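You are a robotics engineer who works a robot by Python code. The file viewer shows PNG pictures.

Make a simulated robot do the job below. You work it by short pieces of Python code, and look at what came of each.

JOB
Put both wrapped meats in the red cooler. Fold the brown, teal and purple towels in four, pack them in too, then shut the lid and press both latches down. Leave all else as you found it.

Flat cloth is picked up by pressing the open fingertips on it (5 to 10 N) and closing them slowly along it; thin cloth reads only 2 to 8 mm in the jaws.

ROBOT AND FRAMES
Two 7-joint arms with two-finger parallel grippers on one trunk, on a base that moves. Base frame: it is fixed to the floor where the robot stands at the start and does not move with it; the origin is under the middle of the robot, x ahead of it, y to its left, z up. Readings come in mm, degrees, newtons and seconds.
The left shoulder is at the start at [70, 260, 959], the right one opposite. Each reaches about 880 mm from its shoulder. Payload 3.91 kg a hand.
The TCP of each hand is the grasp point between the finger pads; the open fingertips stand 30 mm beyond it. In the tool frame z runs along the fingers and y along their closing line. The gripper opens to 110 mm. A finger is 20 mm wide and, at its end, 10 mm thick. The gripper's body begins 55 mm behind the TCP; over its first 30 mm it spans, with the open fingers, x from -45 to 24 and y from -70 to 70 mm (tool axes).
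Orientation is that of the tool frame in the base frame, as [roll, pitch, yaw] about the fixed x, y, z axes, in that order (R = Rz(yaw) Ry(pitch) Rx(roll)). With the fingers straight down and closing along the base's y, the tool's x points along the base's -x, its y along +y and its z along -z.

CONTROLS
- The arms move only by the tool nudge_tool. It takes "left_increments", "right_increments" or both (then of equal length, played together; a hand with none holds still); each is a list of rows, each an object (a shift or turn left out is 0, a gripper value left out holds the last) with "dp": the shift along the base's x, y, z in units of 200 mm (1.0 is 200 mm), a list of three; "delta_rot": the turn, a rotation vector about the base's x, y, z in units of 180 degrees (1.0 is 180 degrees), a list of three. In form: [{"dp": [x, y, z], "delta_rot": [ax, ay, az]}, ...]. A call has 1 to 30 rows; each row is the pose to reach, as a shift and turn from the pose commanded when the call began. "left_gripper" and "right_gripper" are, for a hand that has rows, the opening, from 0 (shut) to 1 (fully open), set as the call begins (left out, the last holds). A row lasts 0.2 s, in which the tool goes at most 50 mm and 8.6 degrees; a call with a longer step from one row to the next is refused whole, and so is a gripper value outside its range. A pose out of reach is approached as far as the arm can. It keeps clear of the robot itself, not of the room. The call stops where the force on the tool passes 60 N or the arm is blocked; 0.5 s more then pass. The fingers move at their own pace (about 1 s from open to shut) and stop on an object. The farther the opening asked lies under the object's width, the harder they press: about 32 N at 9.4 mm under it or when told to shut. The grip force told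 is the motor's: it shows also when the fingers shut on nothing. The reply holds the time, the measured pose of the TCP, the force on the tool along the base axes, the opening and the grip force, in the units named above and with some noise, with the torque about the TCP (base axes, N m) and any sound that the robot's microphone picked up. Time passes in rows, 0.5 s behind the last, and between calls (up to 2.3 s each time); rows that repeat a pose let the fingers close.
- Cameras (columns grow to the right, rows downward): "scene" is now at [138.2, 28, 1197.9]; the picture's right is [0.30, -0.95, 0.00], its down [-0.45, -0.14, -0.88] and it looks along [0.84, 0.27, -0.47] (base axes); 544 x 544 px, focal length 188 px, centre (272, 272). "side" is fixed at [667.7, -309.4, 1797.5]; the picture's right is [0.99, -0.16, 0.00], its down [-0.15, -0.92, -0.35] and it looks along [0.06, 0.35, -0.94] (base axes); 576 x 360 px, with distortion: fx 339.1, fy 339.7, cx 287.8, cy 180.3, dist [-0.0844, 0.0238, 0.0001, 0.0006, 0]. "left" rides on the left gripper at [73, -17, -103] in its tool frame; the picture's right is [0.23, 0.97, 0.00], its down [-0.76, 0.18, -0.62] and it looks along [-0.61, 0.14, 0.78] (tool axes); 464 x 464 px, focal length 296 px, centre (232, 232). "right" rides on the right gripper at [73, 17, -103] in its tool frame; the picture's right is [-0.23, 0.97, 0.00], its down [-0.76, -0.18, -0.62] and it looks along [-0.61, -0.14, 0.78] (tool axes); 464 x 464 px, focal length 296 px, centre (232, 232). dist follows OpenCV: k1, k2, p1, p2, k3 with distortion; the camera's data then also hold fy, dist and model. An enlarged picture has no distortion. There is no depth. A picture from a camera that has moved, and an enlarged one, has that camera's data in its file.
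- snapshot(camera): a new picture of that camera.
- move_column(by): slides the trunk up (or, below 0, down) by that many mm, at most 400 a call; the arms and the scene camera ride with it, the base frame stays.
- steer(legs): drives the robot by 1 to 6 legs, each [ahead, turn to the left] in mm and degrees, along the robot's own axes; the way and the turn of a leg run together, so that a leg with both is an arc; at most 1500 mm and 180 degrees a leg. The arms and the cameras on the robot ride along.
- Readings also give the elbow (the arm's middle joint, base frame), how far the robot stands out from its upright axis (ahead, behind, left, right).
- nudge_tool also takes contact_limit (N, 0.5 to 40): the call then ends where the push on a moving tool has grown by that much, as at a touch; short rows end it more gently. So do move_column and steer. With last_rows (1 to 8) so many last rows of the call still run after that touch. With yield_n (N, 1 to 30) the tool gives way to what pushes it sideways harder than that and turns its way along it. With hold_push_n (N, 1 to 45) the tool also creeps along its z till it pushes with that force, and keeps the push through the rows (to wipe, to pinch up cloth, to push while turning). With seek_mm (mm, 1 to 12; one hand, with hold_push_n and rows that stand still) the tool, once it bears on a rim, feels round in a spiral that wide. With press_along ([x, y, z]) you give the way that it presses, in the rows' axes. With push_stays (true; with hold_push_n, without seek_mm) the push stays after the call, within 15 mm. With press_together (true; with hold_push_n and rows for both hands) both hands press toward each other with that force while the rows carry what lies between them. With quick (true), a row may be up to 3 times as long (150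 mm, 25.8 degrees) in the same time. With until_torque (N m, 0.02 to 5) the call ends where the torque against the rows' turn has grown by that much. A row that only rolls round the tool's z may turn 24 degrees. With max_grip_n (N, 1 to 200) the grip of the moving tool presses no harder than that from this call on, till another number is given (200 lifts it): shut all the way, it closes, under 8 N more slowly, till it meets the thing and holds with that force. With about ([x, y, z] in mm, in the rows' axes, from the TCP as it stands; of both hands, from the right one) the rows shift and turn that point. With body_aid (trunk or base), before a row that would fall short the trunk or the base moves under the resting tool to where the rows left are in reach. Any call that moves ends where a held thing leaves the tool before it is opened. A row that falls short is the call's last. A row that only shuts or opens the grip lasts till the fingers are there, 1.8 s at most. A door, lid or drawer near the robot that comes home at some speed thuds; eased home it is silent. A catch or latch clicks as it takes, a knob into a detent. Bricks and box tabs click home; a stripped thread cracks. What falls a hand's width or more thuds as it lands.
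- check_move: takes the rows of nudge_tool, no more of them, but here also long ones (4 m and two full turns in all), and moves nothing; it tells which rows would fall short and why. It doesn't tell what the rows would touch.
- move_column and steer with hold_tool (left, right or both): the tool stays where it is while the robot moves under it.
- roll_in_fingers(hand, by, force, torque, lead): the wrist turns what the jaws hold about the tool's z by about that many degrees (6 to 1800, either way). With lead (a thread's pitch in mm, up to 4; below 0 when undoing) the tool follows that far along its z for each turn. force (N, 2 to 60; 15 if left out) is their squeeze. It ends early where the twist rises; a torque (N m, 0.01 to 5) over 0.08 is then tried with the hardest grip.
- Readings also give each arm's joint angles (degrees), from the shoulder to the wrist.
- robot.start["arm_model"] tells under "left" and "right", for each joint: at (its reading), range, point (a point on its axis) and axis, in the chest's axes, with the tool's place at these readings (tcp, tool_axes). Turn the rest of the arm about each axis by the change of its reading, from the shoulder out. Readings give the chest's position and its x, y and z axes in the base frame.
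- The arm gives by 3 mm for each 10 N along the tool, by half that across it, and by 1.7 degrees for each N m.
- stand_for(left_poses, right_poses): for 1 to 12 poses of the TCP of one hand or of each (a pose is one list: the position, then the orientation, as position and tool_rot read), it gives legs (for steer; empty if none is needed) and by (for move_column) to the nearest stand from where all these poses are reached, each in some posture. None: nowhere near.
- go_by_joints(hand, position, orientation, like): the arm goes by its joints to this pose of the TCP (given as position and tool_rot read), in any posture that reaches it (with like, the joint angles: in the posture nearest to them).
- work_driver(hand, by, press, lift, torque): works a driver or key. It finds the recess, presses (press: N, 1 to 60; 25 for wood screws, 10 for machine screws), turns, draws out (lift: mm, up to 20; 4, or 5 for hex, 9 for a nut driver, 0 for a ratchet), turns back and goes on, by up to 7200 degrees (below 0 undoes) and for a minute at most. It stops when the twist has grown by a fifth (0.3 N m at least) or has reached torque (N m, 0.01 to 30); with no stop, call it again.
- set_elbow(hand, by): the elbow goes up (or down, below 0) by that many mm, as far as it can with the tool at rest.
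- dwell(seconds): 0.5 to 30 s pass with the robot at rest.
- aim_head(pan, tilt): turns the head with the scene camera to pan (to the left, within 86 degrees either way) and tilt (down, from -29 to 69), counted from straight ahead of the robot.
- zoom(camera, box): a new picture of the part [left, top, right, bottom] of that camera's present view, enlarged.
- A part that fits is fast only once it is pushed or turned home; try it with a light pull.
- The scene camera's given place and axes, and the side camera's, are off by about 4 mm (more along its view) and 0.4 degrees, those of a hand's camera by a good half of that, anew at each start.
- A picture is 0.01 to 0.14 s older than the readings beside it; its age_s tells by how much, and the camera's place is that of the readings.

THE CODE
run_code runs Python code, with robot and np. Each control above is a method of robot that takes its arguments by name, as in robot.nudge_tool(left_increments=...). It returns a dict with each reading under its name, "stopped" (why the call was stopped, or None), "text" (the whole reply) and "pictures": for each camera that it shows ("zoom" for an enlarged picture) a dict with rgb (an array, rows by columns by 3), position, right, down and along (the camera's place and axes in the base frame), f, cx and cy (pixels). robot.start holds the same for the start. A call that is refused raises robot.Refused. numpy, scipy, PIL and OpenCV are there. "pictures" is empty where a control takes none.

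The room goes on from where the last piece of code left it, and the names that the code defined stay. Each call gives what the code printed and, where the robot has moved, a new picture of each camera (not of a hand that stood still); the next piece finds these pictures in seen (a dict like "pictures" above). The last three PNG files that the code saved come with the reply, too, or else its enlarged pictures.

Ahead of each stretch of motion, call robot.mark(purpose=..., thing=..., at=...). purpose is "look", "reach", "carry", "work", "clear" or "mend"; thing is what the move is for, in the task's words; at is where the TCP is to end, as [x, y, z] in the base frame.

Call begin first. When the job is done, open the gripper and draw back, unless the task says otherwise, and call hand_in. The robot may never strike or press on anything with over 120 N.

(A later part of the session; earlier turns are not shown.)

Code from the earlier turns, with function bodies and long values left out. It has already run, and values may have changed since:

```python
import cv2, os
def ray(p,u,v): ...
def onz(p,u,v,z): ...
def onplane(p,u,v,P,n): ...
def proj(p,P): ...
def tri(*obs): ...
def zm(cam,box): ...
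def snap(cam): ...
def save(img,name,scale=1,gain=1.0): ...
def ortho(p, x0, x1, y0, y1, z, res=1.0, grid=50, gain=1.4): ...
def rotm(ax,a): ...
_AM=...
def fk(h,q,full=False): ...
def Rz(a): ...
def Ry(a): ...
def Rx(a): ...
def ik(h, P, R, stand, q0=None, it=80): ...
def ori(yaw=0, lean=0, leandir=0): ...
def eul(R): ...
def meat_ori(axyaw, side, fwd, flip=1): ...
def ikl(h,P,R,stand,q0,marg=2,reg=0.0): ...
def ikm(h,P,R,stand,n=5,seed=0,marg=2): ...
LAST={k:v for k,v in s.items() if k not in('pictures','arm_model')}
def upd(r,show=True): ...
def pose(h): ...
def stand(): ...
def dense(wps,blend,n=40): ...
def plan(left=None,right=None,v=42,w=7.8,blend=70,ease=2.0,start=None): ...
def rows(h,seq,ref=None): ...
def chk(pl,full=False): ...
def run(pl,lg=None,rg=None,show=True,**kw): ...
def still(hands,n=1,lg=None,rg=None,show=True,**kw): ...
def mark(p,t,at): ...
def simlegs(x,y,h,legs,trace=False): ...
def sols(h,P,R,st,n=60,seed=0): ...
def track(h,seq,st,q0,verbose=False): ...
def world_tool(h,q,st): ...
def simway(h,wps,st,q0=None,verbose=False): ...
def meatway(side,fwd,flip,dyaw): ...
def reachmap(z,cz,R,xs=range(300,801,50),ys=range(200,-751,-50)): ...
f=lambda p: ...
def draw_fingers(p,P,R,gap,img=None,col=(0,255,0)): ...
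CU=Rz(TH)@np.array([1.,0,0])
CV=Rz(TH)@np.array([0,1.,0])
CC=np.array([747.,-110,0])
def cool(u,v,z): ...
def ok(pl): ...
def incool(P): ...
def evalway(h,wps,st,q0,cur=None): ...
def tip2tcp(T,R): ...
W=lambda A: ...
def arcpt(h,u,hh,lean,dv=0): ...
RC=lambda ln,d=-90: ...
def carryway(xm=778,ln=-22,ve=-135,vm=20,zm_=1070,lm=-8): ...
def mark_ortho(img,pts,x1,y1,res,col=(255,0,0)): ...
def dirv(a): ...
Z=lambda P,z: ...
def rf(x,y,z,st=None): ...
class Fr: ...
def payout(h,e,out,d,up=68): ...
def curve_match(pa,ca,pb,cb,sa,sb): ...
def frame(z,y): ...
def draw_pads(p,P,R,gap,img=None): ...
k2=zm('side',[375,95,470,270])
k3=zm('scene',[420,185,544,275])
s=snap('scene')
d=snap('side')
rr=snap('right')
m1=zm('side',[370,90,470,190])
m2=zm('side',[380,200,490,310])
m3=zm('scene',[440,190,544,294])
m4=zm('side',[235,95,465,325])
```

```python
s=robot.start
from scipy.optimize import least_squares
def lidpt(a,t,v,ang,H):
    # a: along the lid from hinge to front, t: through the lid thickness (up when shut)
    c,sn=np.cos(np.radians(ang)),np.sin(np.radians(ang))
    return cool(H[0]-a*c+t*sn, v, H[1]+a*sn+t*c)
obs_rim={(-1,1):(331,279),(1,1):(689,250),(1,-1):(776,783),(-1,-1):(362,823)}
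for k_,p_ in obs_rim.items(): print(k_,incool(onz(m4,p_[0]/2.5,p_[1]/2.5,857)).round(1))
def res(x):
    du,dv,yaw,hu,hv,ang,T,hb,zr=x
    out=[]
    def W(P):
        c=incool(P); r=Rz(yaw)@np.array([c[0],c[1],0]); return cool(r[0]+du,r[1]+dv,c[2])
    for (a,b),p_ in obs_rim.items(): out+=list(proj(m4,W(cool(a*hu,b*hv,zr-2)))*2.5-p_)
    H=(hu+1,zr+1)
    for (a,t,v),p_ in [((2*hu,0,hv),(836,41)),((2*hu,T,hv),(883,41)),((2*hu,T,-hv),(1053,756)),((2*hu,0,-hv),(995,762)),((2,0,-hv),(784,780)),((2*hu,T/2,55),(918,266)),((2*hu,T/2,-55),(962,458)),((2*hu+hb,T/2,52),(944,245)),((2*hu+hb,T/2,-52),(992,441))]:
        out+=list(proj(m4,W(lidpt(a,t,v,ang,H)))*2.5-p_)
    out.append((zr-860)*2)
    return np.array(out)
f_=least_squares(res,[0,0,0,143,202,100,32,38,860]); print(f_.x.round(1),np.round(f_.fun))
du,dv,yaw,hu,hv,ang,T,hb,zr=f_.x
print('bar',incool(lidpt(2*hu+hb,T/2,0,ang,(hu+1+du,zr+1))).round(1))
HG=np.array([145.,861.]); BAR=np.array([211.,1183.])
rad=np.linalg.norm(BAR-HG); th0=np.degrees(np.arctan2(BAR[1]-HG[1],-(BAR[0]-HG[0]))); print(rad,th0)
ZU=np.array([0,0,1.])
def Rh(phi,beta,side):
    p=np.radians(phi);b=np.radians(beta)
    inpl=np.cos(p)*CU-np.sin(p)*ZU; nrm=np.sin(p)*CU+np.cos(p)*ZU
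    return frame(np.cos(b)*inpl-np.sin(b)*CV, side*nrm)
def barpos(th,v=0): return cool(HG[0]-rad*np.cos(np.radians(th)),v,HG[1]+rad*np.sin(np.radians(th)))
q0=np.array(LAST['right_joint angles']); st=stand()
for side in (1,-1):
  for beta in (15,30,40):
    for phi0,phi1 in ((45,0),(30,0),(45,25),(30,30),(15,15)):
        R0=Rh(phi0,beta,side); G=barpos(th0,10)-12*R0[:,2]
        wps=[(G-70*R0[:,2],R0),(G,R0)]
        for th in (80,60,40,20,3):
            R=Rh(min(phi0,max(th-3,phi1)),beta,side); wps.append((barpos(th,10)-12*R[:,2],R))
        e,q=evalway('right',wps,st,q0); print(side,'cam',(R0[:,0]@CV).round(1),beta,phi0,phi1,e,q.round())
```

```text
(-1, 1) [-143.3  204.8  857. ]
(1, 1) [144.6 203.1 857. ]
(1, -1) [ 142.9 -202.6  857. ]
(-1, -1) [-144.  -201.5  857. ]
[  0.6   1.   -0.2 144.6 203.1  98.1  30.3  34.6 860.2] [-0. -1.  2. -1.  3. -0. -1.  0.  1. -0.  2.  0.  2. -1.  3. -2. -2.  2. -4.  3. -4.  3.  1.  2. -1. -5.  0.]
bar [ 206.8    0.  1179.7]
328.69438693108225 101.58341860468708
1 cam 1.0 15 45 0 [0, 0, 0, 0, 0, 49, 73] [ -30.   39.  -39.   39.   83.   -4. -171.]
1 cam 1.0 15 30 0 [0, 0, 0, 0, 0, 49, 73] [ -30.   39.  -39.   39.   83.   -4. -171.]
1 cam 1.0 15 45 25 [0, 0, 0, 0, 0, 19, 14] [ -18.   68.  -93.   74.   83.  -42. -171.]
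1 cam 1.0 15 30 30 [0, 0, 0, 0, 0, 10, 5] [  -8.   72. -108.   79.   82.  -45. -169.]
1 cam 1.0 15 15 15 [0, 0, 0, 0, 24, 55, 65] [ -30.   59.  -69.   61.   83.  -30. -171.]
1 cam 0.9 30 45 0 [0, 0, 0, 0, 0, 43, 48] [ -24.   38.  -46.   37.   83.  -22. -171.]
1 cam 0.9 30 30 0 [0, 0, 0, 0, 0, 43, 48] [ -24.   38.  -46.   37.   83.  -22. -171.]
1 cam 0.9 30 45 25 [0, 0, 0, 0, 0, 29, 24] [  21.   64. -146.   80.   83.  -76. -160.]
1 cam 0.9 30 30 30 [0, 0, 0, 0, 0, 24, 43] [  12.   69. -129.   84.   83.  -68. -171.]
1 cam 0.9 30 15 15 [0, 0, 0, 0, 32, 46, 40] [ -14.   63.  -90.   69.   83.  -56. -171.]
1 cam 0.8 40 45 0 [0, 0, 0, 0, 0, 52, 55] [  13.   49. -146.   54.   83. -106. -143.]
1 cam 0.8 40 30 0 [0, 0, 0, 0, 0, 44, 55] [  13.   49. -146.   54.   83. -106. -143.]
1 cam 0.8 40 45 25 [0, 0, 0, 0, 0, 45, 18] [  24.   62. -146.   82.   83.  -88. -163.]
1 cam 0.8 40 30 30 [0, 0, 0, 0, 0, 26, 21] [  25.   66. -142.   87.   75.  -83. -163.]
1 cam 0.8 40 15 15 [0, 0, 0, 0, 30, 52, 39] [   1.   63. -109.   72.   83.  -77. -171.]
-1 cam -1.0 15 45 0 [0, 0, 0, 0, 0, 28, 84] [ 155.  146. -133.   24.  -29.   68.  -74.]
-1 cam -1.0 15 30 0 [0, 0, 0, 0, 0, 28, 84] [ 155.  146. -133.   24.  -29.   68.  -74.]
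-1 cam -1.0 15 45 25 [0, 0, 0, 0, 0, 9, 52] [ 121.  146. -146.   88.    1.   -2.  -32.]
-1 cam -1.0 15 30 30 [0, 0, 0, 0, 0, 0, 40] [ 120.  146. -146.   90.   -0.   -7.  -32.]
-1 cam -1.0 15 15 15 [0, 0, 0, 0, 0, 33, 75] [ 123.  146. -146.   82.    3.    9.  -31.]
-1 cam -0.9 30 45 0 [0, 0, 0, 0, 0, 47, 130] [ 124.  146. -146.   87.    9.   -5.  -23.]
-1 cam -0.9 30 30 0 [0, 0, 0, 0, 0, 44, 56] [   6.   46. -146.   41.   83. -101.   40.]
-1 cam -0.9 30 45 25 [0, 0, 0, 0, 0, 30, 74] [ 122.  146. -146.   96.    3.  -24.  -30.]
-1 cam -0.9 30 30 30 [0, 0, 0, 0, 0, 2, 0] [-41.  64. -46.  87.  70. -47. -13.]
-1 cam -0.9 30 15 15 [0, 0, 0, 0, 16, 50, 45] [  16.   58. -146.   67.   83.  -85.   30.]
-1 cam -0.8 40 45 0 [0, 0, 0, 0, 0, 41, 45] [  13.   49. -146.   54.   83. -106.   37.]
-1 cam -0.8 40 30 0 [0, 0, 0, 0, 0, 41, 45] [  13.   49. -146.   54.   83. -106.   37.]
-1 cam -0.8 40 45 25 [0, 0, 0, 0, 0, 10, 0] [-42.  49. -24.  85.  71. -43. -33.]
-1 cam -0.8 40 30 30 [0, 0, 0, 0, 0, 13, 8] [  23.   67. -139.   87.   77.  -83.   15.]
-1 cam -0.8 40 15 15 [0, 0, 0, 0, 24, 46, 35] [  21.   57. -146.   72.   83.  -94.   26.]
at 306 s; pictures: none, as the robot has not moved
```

```python
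LH=np.array([-151.,878.])  # latch hinge (u,z) when lid is shut
def latchtip(v,al,r=62,off=8):
    a=np.radians(al)  # 0: sticking out level, 90: down
    return cool(LH[0]-r*np.cos(a)-off*np.sin(a),v,LH[1]-r*np.sin(a)+off*np.cos(a))
for dz in (0,-120):
  st=list(stand()); st[3]+=dz
  for side in (1,-1):
    for beta in (15,30):
      for phi0,phi1 in ((35,35),(45,45),(45,55)):
        R0=Rh(phi0,beta,side); G=barpos(th0,10)-12*R0[:,2]
        wps=[(G-70*R0[:,2],R0),(G,R0)]
        for th in (80,60,40,20,3):
            R=Rh(phi0+(phi1-phi0)*(th0-th)/98,beta,side); wps.append((barpos(th,10)-12*R[:,2],R))
        e,q=evalway('right',wps,st,q0); qe=q.copy()
        R=Rh(45,beta,side)
        w2=[(tip2tcp(latchtip(v,al),R),R) for v in (127,-127) for al in (0,45,92)]
        e2,q2=evalway('right',w2,st,q)
        print(dz,side,beta,phi0,phi1,e,qe.round(),e2,q2.round())
```

```text
0 1 15 35 35 [0, 0, 0, 0, 0, 4, 0] [  -3.   75. -112.   83.   75.  -44. -167.] [51, 29, 7, 0, 0, 0] [  -2.   68. -126.   44.   48.  -30. -121.]
0 1 15 45 45 [0, 0, 0, 0, 0, 0, 0] [  19.   81. -132.   91.   60.  -42. -160.] [39, 19, 7, 0, 0, 0] [  -2.   68. -126.   44.   48.  -30. -121.]
0 1 15 45 55 [0, 0, 0, 0, 0, 0, 0] [  22.   89. -124.   95.   38.  -35. -157.] [39, 19, 7, 0, 0, 0] [  -2.   68. -126.   44.   48.  -30. -121.]
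0 1 30 35 35 [0, 0, 0, 0, 0, 13, 50] [  24.   71. -142.   89.   74.  -69. -164.] [64, 41, 1, 0, 0, 0] [  11.   72. -125.   61.   31.  -43. -127.]
0 1 30 45 45 [0, 0, 0, 0, 0, 0, 0] [  23.   81. -128.   96.   49.  -61. -160.] [33, 15, 1, 0, 0, 0] [  11.   72. -125.   61.   31.  -43. -127.]
0 1 30 45 55 [0, 0, 0, 0, 0, 0, 0] [  49.   86. -144.  100.   23.  -56. -150.] [33, 15, 1, 0, 0, 0] [  11.   72. -125.   61.   31.  -43. -127.]
0 -1 15 35 35 [0, 0, 0, 0, 0, 0, 28] [ 120.  146. -146.   92.   -2.  -12.  -33.] [44, 62, 63, 45, 0, 0] [ 135.  139. -145.   54.  -12.    7.  -42.]
0 -1 15 45 45 [0, 0, 0, 0, 0, 0, 5] [ 121.  146. -146.   95.   -5.  -20.  -34.] [44, 62, 63, 45, 0, 0] [ 135.  139. -145.   54.  -12.    7.  -42.]
0 -1 15 45 55 [0, 0, 0, 0, 0, 0, 0] [ 118.  140. -146.   97.  -14.  -28.  -27.] [44, 62, 63, 45, 0, 0] [ 135.  139. -145.   54.  -12.    7.  -42.]
0 -1 30 35 35 [0, 0, 0, 0, 0, 8, 52] [ 122.  146. -146.   98.    0.  -32.  -33.] [66, 85, 89, 72, 3, 0] [ 139.  146. -145.   64.    1.  -13.  -49.]
0 -1 30 45 45 [0, 0, 0, 0, 0, 0, 30] [ 124.  146. -146.  100.   -3.  -39.  -36.] [66, 85, 89, 72, 3, 0] [ 139.  146. -145.   64.    1.  -13.  -49.]
0 -1 30 45 55 [0, 0, 0, 0, 0, 0, 0] [  50.   86. -145.  100.   23.  -56.   30.] [0, 0, 0, 0, 0, 0] [-41.  67. -39.  61.  29. -28.  16.]
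-120 1 15 35 35 [0, 0, 0, 0, 0, 5, 10] [ -56.   94.  -64.  105.   83.  -40. -171.] [50, 39, 30, 14, 0, 0] [ -43.   89.  -75.   73.   56.  -25. -140.]
-120 1 15 45 45 [15, 16, 37, 0, 0, 0, 0] [  12.  101. -119.  111.   59.  -35. -171.] [45, 46, 51, 85, 23, 28] [  81.  117. -146.   83.   12.   -6. -171.]
-120 1 15 45 55 [15, 16, 37, 63, 0, 0, 0] [  51.  115. -127.  113.   16.  -29. -171.] [45, 46, 51, 85, 23, 28] [  81.  117. -146.   83.   12.   -6. -171.]
-120 1 30 35 35 [0, 0, 5, 0, 0, 12, 26] [ -65.   98.  -54.  112.   83.  -56. -171.] [65, 86, 29, 17, 0, 0] [ -45.   92.  -65.   85.   40.  -42. -143.]
-120 1 30 45 45 [0, 0, 0, 0, 0, 0, 0] [ -38.   99.  -72.  116.   63.  -59. -171.] [30, 0, 0, 74, 77, 96] [  32.   65. -146.   83.  -83.  -98.  -14.]
-120 1 30 45 55 [0, 0, 0, 0, 0, 0, 0] [  67.  115. -131.  118.    3.  -53. -171.] [22, 0, 0, 74, 77, 96] [  32.   65. -146.   83.  -83.  -98.  -14.]
-120 -1 15 35 35 [0, 0, 0, 0, 0, 0, 0] [ 104.  146. -139.  111.    7.  -21.  -27.] [0, 11, 9, 0, 0, 0] [ 107.  134. -138.   79.   -6.   -2.  -20.]
-120 -1 15 45 45 [0, 0, 0, 0, 0, 0, 0] [ 106.  146. -129.  113.  -15.  -27.  -22.] [0, 11, 9, 0, 0, 0] [ 107.  134. -138.   79.   -6.   -2.  -20.]
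-120 -1 15 45 55 [0, 0, 0, 0, 0, 0, 0] [ 112.  144. -119.  112.  -41.  -33.  -15.] [0, 11, 9, 0, 0, 0] [ 107.  134. -138.   79.   -6.   -2.  -20.]
-120 -1 30 35 35 [0, 0, 0, 0, 0, 0, 3] [ 111.  146. -146.  116.   21.  -41.  -39.] [24, 35, 36, 22, 0, 0] [ 111.  136. -142.   88.    2.  -26.  -24.]
-120 -1 30 45 45 [0, 0, 0, 0, 0, 0, 0] [ 111.  145. -138.  118.    1.  -49.  -33.] [24, 35, 36, 22, 0, 0] [ 111.  136. -142.   88.    2.  -26.  -24.]
-120 -1 30 45 55 [0, 0, 0, 0, 0, 0, 0] [  90.  126. -135.  118.  -10.  -53.   -1.] [24, 35, 36, 22, 0, 0] [ 111.  136. -142.   88.    2.  -26.  -24.]
at 306 s; pictures: none, as the robot has not moved
```

```python
BETA=20; PH0,PH1=40,54
HG=np.array([147.,862.]); BAR=np.array([209.,1181.])
rad=np.linalg.norm(BAR-HG); th0=np.degrees(np.arctan2(BAR[1]-HG[1],-(BAR[0]-HG[0]))); print(rad,th0)
R0=Rh(PH0,BETA,1); G=barpos(th0,0)-12*R0[:,2]; PRE=G-60*R0[:,2]
pl=plan(right=[(PRE,R0)],v=42)
o,t=ok(pl); print(len(pl['right']),o,t[:300])
# clearance to the lid's inner face along the way
def handpts(P,R,gap=30):
    L=[(x,y,30) for x in(-10,10) for y in(-gap/2-10,gap/2+10)]+[(x,y,z) for x in(-45,24) for y in(-70,70) for z in(-55,-85)]+[(x,y,z) for x in(55,105) for y in(-10,45) for z in(-85,-130)]
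    return np.array([P+R@np.array(l,float) for l in L])
cl=[]
for P,R in pl['right']:
    c=np.array([incool(p) for p in handpts(P,R)]); cl.append(int((146+(c[:,2]-861)*np.tan(np.radians(8))-c[:,0]).min()))
print(cl)
wps=[(PRE,R0),(G,R0)]
for th in (80,60,40,20,2.7):
    R=Rh(PH0+(PH1-PH0)*(th0-th)/98,BETA,1); wps.append((barpos(th,0)-12*R[:,2],R))
print(evalway('right',wps,stand(),q0))
print(ok(plan(right=wps,v=48,blend=10)))
if o and min(cl)>15:
    mark('reach','the cooler lid handle',PRE)
    r=run(pl,rg=30)
    h1=snap('right'); save(draw_fingers(h1,G,R0,30),'h1.png',2.2)
```

```text
324.9692293125612 100.99873335222118
15 True every row is in reach
[70, 63, 55, 49, 44, 41, 39, 39, 39, 40, 29, 18, 8, 2, 0]
([0, 0, 0, 0, 0, 0, 0], array([  11.6,   88. , -110.6,   95.2,   34.5,  -40.6, -156.4]))
(True, 'every row is in reach')
at 306 s; pictures: scene, side
```

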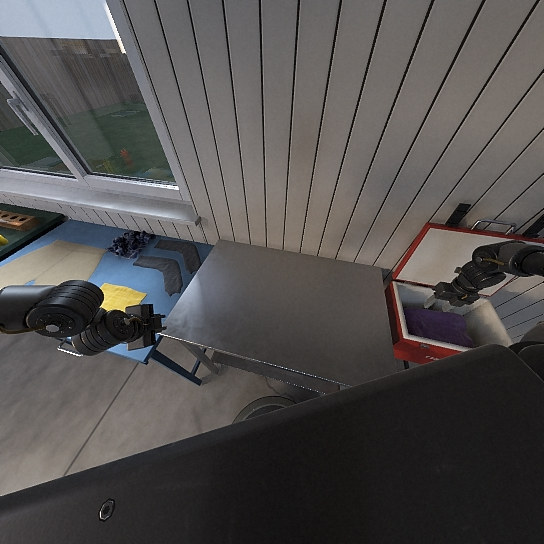

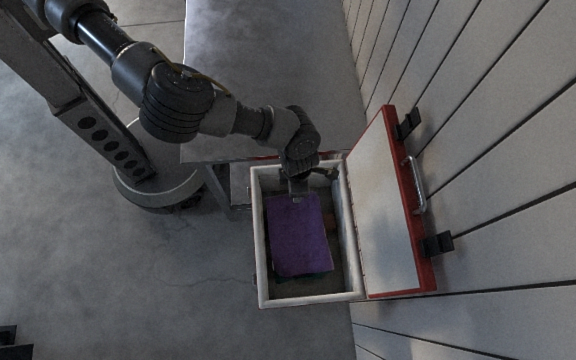

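```python
def boxd(c,lo,hi): return np.linalg.norm(np.maximum(0,np.maximum(np.array(lo)-c,c-np.array(hi))),axis=1).min()
def tolid(P,ang):
    c=np.array([incool(p) for p in P]); a=np.radians(ang); du_=c[:,0]-HG[0]; dz_=c[:,2]-HG[1]
    return np.stack([-du_*np.cos(a)+dz_*np.sin(a),c[:,1],du_*np.sin(a)+dz_*np.cos(a)],1)
def clr(P,R,ang,gap=30):
    c=tolid(handpts(P,R,gap),ang)
    return int(boxd(c,(0,-203,0),(289,203,31))),int(boxd(c,(289,105,8),(372,147,28)))
print([clr(P,R,98) for P,R in pl['right']]); print('grasp',clr(G,R0,98,26))
R1=Rh(PH1,BETA,1); print('end',clr(barpos(2.7)-12*R1[:,2],R1,0,20))
if min(min(clr(P,R,98)) for P,R in pl['right'])>20:
    mark('reach','the cooler lid handle',PRE)
    r=run(pl,rg=30)
    h1=snap('right'); save(draw_fingers(h1,G,R0,30),'h1.png',2.2)
```

```text
[(70, 115), (63, 100), (55, 80), (49, 69), (44, 56), (42, 49), (47, 48), (59, 47), (51, 48), (40, 49), (30, 53), (34, 60), (38, 70), (40, 76), (42, 79)]
grasp (5, 24)
end (7, 26)
t 310.8 stopped: None
   left [440.3, 947.4, 1036.7] [150.5, 4.1, 110.6] F [0.1, -0.2, 0.1] gap 26.4 gf 0.1 q [  93.   44. -122.  133.  -53.  -46.   74.]
   right [905.9, -95.8, 1224.8] [128.3, 12.6, 70.7] F [-2.0, 1.8, -0.5] gap 29.6 gf 0.0 q [  49.   93.  -49.   74.  -44.  -26. -171.]
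   * right joints allow a turn about the tool's z of : [340.0, 0.0]
at 311 s; pictures: scene, right, side, h1.png
```

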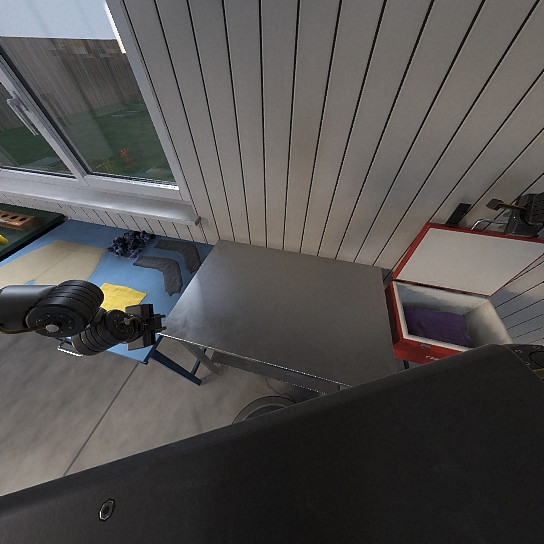

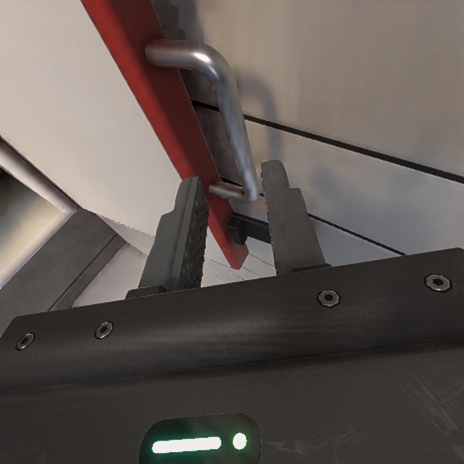

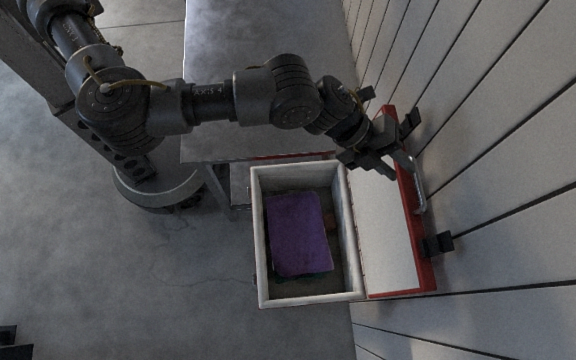

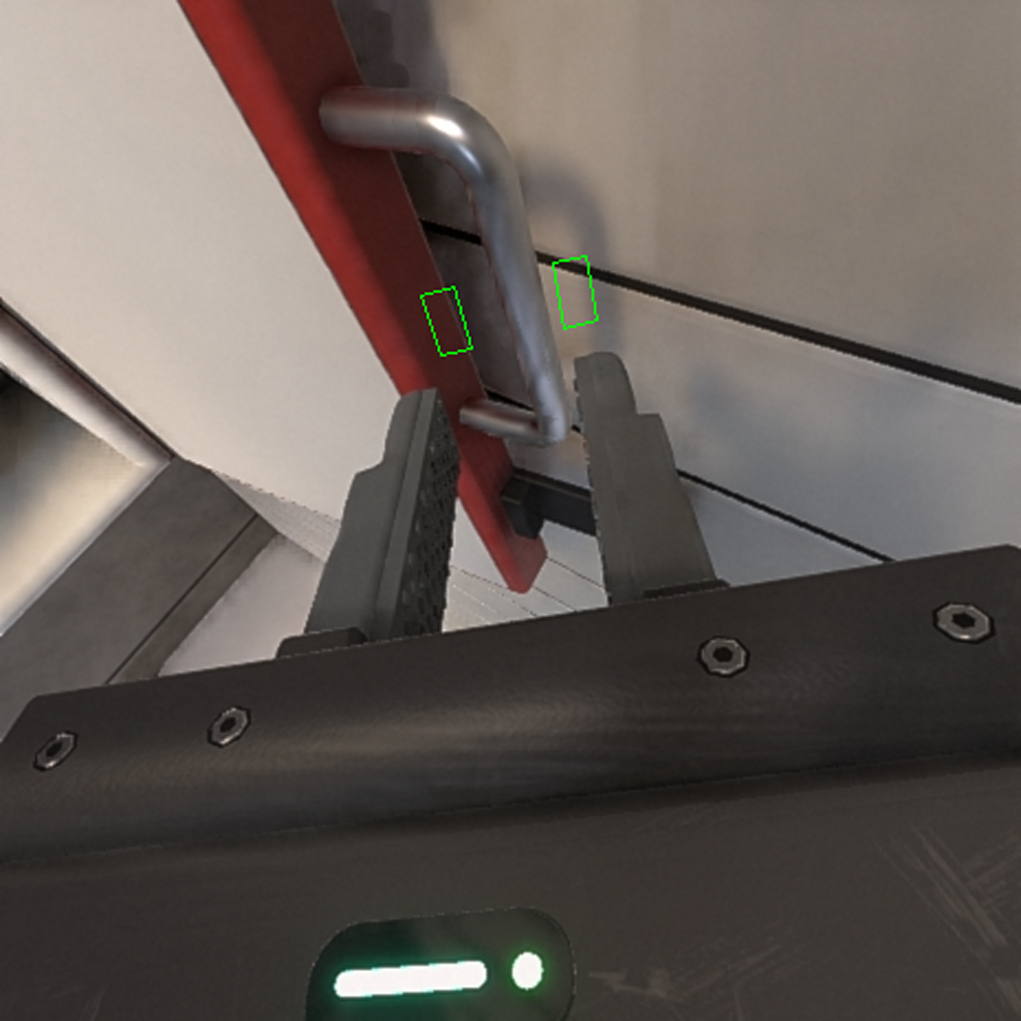

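```python
for nm,a,b,c in [('fl',(333,118),(918,266),(302,366)),('fr',(467,413),(962,458),(630,410))]:
    X,rs=tri((h1,a[0]/2.2,a[1]/2.2),(m4,b[0]/2.5,b[1]/2.5)); print(nm,incool(X).round(1),rs)
    X,rs=tri((h1,a[0]/2.2,a[1]/2.2),(m4,b[0]/2.5,b[1]/2.5),(m3,c[0]/1.8,c[1]/1.8)); print(nm,incool(X).round(1),rs)
# overlay of model
img=cv2.resize(h1['rgb'],None,fx=2.2,fy=2.2,interpolation=cv2.INTER_CUBIC)
def ln(img,p,A,B,sc,col):
    q=proj(p,np.linspace(A,B,10))*sc; cv2.polylines(img,[np.round(q).astype(np.int32)],False,col,1)
for BB,col in (((209,1181),(0,255,0)),((209,1184),(255,255,0))):
    ln(img,h1,cool(BB[0],45,BB[1]),cool(BB[0],-50,BB[1]),2.2,col)
    for v in (55,-55): ln(img,h1,cool(BB[0],v,BB[1]),cool(BB[0]-5,v,BB[1]-35),2.2,col)
for t in (0,31): ln(img,h1,lidpt(289,t,100,98,HG),lidpt(289,t,-203,98,HG),2.2,(0,255,255))
ln(img,h1,cool(147,0,862),cool(147,-203,862),2.2,(255,0,255))
save(img,'h1o.png')
wps=[(G,R0)]
for th in (90,80,70,60,50,40,30,20,10,2.7):
    R=Rh(PH0+(PH1-PH0)*(th0-th)/98,BETA,1); wps.append((barpos(th,0)-12*R[:,2],R))
print(ok(plan(right=wps,v=48,blend=10)))
```

```text
fl [ 205.3   56.6 1147. ] [1.0, 1.0]
fl [ 206.    57.7 1148.9] [0.7, 3.0, 3.7]
fr [ 205.6  -53.2 1146.9] [2.0, 2.0]
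fr [ 206.2  -52.1 1149. ] [0.8, 3.7, 3.2]
(True, 'every row is in reach')
at 311 s; pictures: scene, side, h1o.png
```

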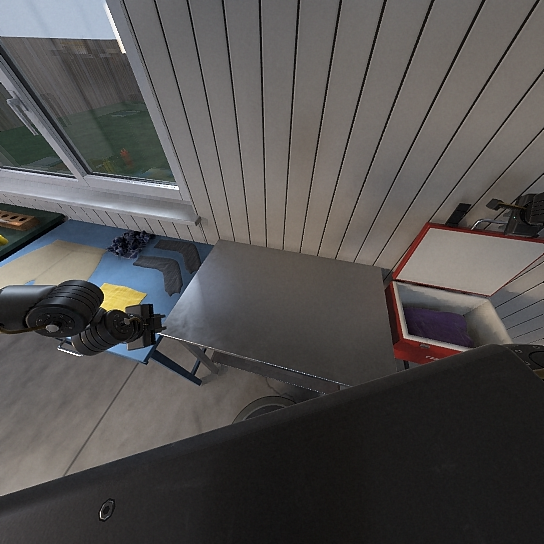

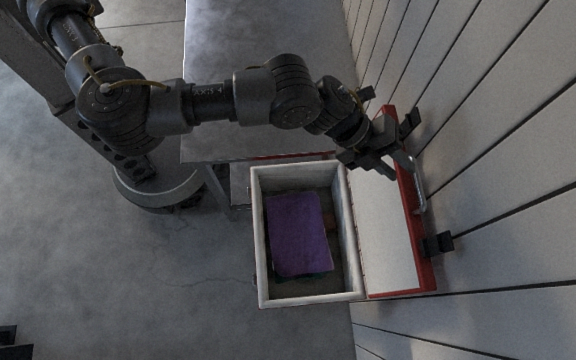

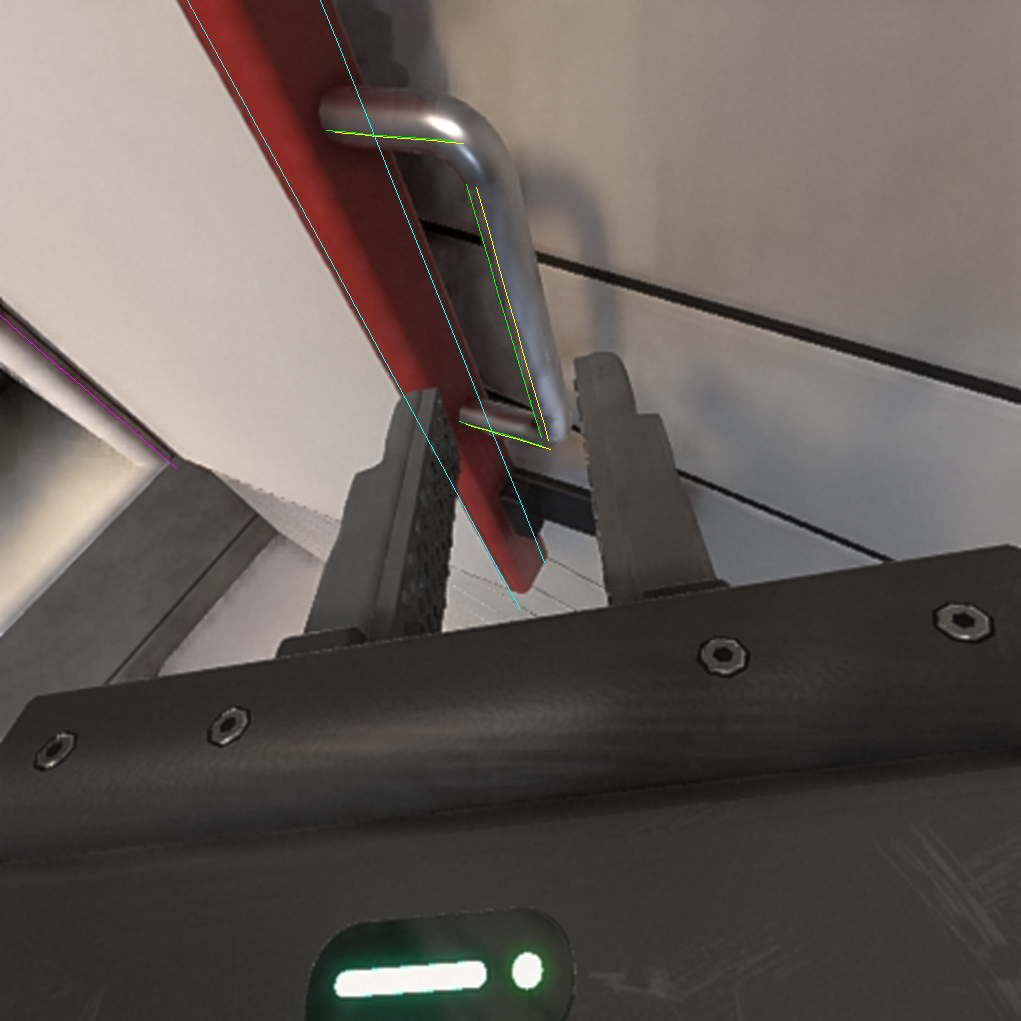

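```python
BAR=np.array([211.,1185.]); rad=np.linalg.norm(BAR-HG); th0=np.degrees(np.arctan2(BAR[1]-HG[1],-(BAR[0]-HG[0]))); print(rad,th0)
G=barpos(th0,0)-11*R0[:,2]
mark('reach','the cooler lid handle',G)
r=run(plan(right=[(G,R0)],v=25,ease=1.0))
if not r['stopped'] and np.linalg.norm(r['right_wrist_force'])<8:
    r=still(['right'],1,rg=0,max_grip_n=10)
    h2=snap('right'); save(h2,'h2.png',2)
```

```text
329.2795165205391 101.20755775358036
t 314.0 stopped: None
   left [440.2, 947.1, 1036.9] [150.5, 4.1, 110.6] F [0.1, -0.3, 0.2] gap 26.4 gf 0.1 q [  93.   44. -122.  133.  -53.  -46.   74.]
   right [949.8, -119.3, 1191.6] [128.3, 12.6, 71.0] F [-1.9, 1.7, -0.2] gap 29.6 gf 0.1 q [ -42.  112.   -9.   60.  -14.   -4. -139.]
   * right joints allow a turn about the tool's z of : [340.0, -90.0]
t 315.8 stopped: None
   left [440.1, 947.1, 1036.9] [150.4, 4.1, 110.6] F [0.0, -0.2, 0.2] gap 26.4 gf 0.0 q [  93.   44. -122.  133.  -53.  -46.   74.]
   right [949.5, -119.3, 1192.1] [128.1, 12.4, 70.7] F [0.0, -0.5, 2.3] gap 12.0 gf 11.7 q [ -42.  112.   -9.   60.  -14.   -4. -139.]
   * left_mean force : [0.03, -0.21, 0.05]
   * right_mean force : [-1.53, 1.42, 0.57]
   * right joints allow a turn about the tool's z of : [340.0, -90.0]
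at 316 s; pictures: scene, right, side, h2.png
```

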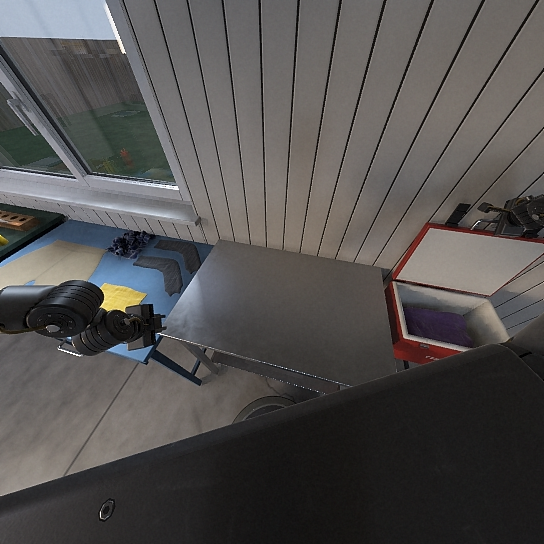

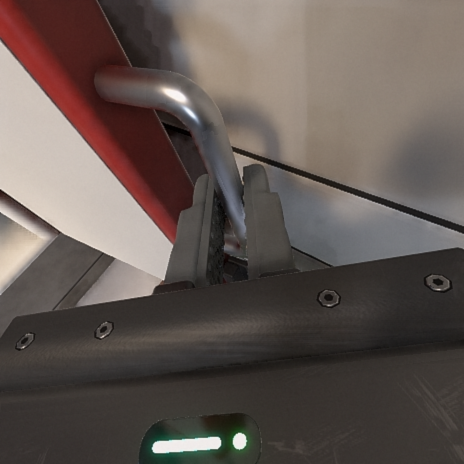

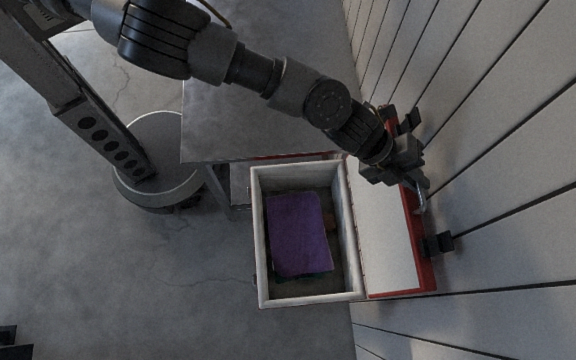

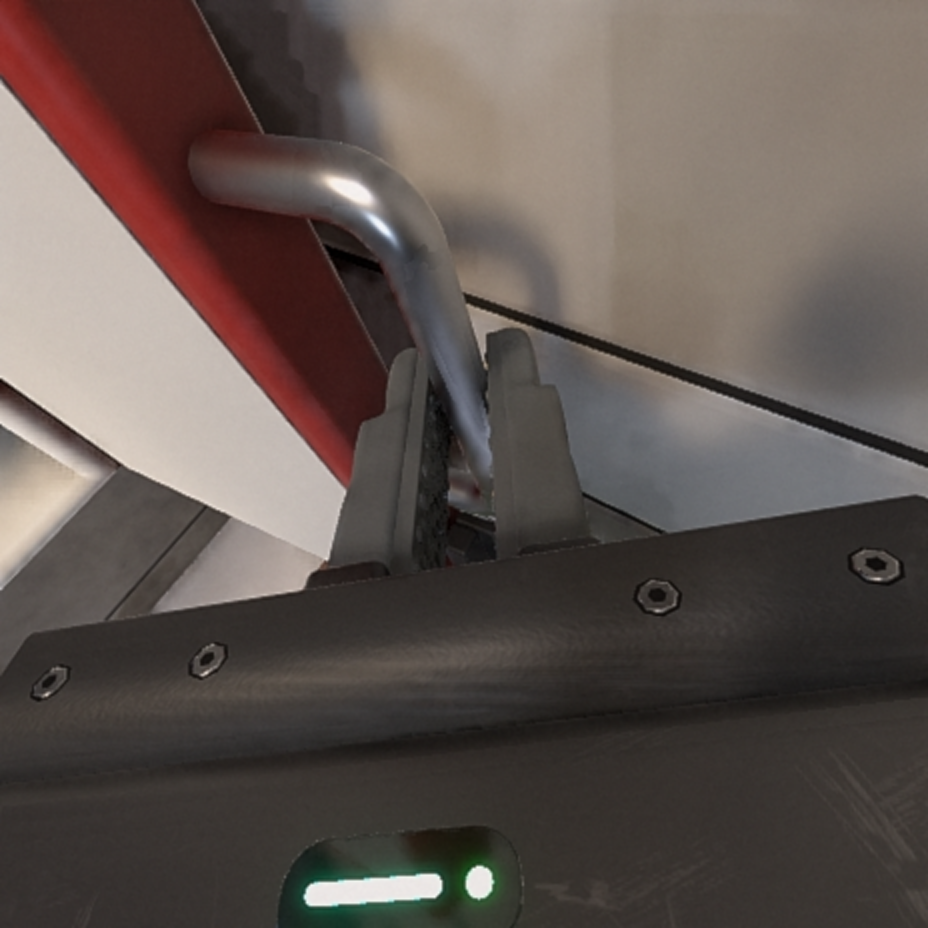

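```python
def arcpose(th,rad_=None,hg=None):
    hg=HG if hg is None else hg; rad_=rad_ or rad
    R=Rh(PH0+(PH1-PH0)*(th0-th)/98,BETA,1)
    return cool(hg[0]-rad_*np.cos(np.radians(th)),0,hg[1]+rad_*np.sin(np.radians(th)))-11*R[:,2],R
def easeseq(a,b,n):
    k=np.arange(n)+.5; sp=np.minimum(1,np.minimum((k+.3)/2.5,(n-k+.3)/2.5)); return a+(b-a)*np.cumsum(sp)/sp.sum()
full={'right':[arcpose(t) for t in np.linspace(th0-3,2.7,28)]}
o,t=ok(full); print(o,t[:400])
if o:
    pl={'right':[arcpose(t) for t in easeseq(th0,52,13)]}
    mark('work','the cooler lid',arcpose(2.7)[0])
    r=run(pl)
    print(r['right_torque'])
    h3=snap('right'); save(h3,'h3.png',2)
```

```text
True every row is in reach
t 318.9 stopped: None
   left [440.1, 947.0, 1037.1] [150.4, 4.1, 110.6] F [-0.3, 0.0, 0.0] gap 26.4 gf 0.0 q [  93.   44. -122.  133.  -53.  -46.   74.]
   right [684.5, -102.1, 1127.5] [135.3, 14.7, 72.5] F [-1.8, 0.8, -2.7] gap 12.0 gf 8.9 q [   5.  121.  -79.  110.   10.  -29. -145.]
   * right joints allow a turn about the tool's z of : [340.0, -30.0]
[0.01, -0.17, -0.11]
at 319 s; pictures: scene, right, side, h3.png
```

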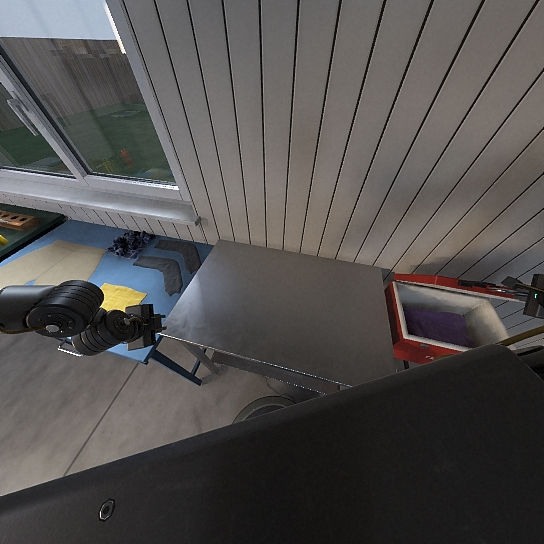

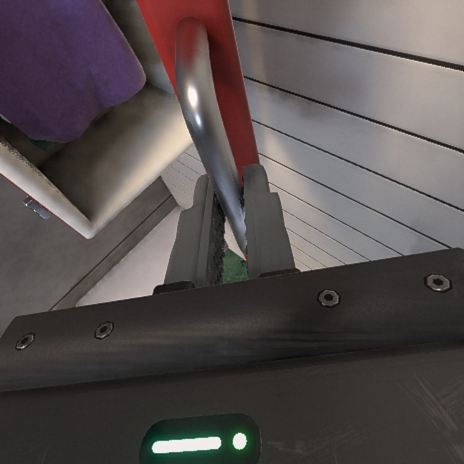

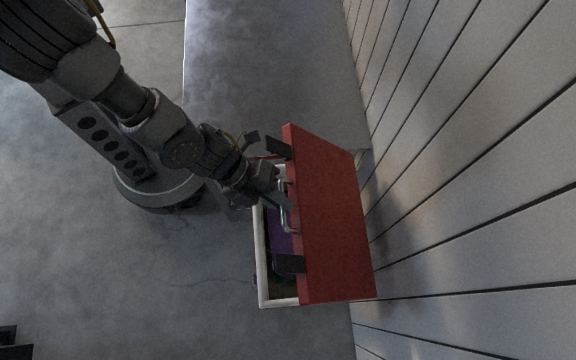

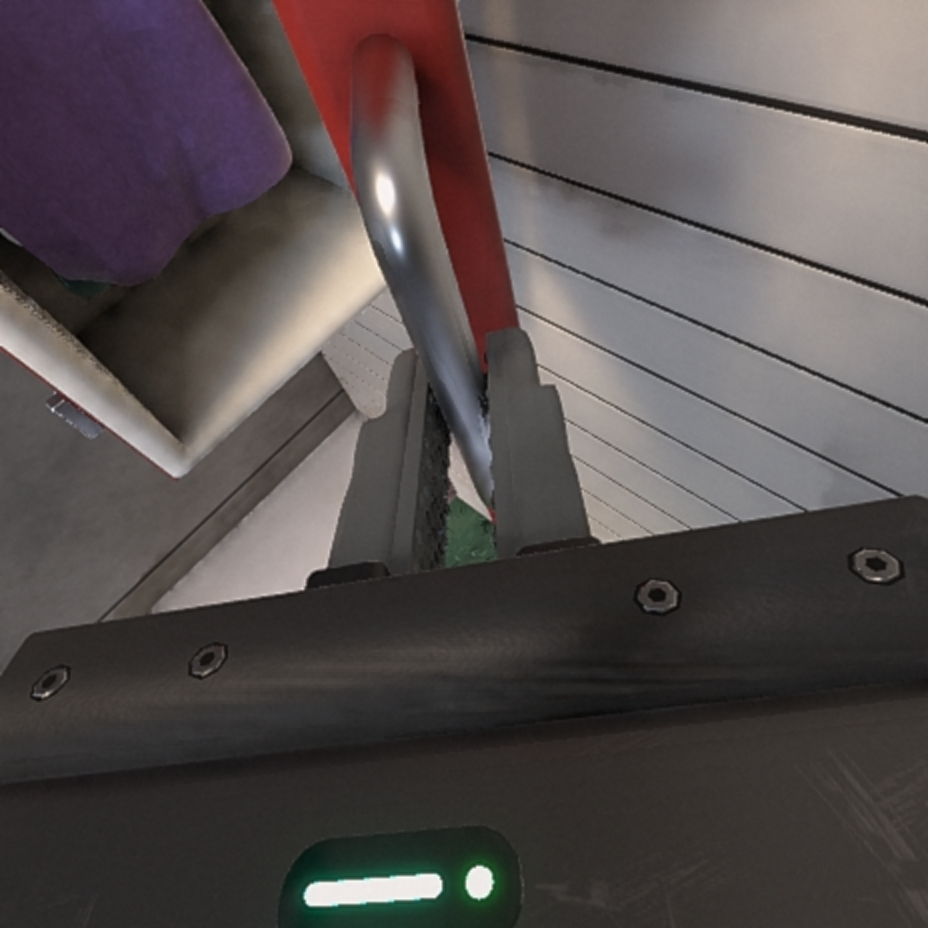

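```python
pl={'right':[arcpose(t) for t in easeseq(52,6,13)]}
r=run(pl); print(r['right_torque'])
if not r['stopped'] and np.linalg.norm(r['right_wrist_force'])<20:
    pl={'right':[arcpose(t) for t in np.linspace(5.4,1.2,8)]}
    r=run(pl,contact_limit=10); print(r['text'][:300])
P,R=pose('right'); print(incool(P+11*R[:,2]).round(1))
h4=snap('right'); save(h4,'h4.png',2)
n1=zm('side',[190,130,390,330]); save(n1,'n1.png',2.4,1.3)
n2=zm('scene',[370,250,530,410]); save(n2,'n2.png',1.8,1.3)
```

```text
t 321.8 stopped: None
   left [440.6, 946.9, 1036.9] [150.5, 4.0, 110.6] F [-0.2, 0.1, 0.1] gap 26.4 gf 0.0 q [  93.   44. -122.  133.  -53.  -46.   74.]
   right [562.0, -94.7, 905.1] [141.8, 16.1, 74.8] F [0.0, 1.4, -3.5] gap 12.0 gf 8.7 q [   2.   91. -102.   98.   37.  -40. -159.]
   * right joints allow a turn about the tool's z of : [330.0, -10.0]
[-0.23, -0.17, 0.0]
t 323.6 stopped: stopped in row 7 (right hand): the force on the tool changed by as much as was asked; the commanded pose now lies on the row's line, as far along as the tool got
   left [440.1, 947.6, 1036.5] [150.5, 4.1, 110.6] F [-0.2, -0.2, 0.2] gap 26.4 gf 0.1 q [  93.   44. -122.  133.  -53.  -46.   74.]
   right [561.4, -94.5, 892.8] [142.3, 16.3, 74.2] F [0.9, 2.0, -0.6] gap 12.0 gf 9.3 q [   3.   89. -101.   96.   34.  -41. -157.]
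   * right joints allow a turn about the tool's z of : [320.0, -10.0]
   * stopped in row 7 (right hand) : the force on the tool changed by as much as was asked; the commanded pose now lies on the row's line, as far along as the tool got
time_s: 323.6
left_position: [440.1, 947.6, 1036.5]
left_tool_rot: [150.5, 4.1, 110.6]
left_wrist_force: [-0.2, -0.2, 0.2]
left_torque: [0.02, -0.04, 0.0]
left_finger_gap: 26.4
left_gripper_force: 0.1
left_joint angles: [93.2, 44.2, -122.3, 133.0, -53.2, -46.3, 74.2]
left_elbow: [253.0, 1134.0, 1375
[-180.1    0.   884.4]
at 324 s; pictures: scene, right, side, h4.png, n1.png, n2.png
```

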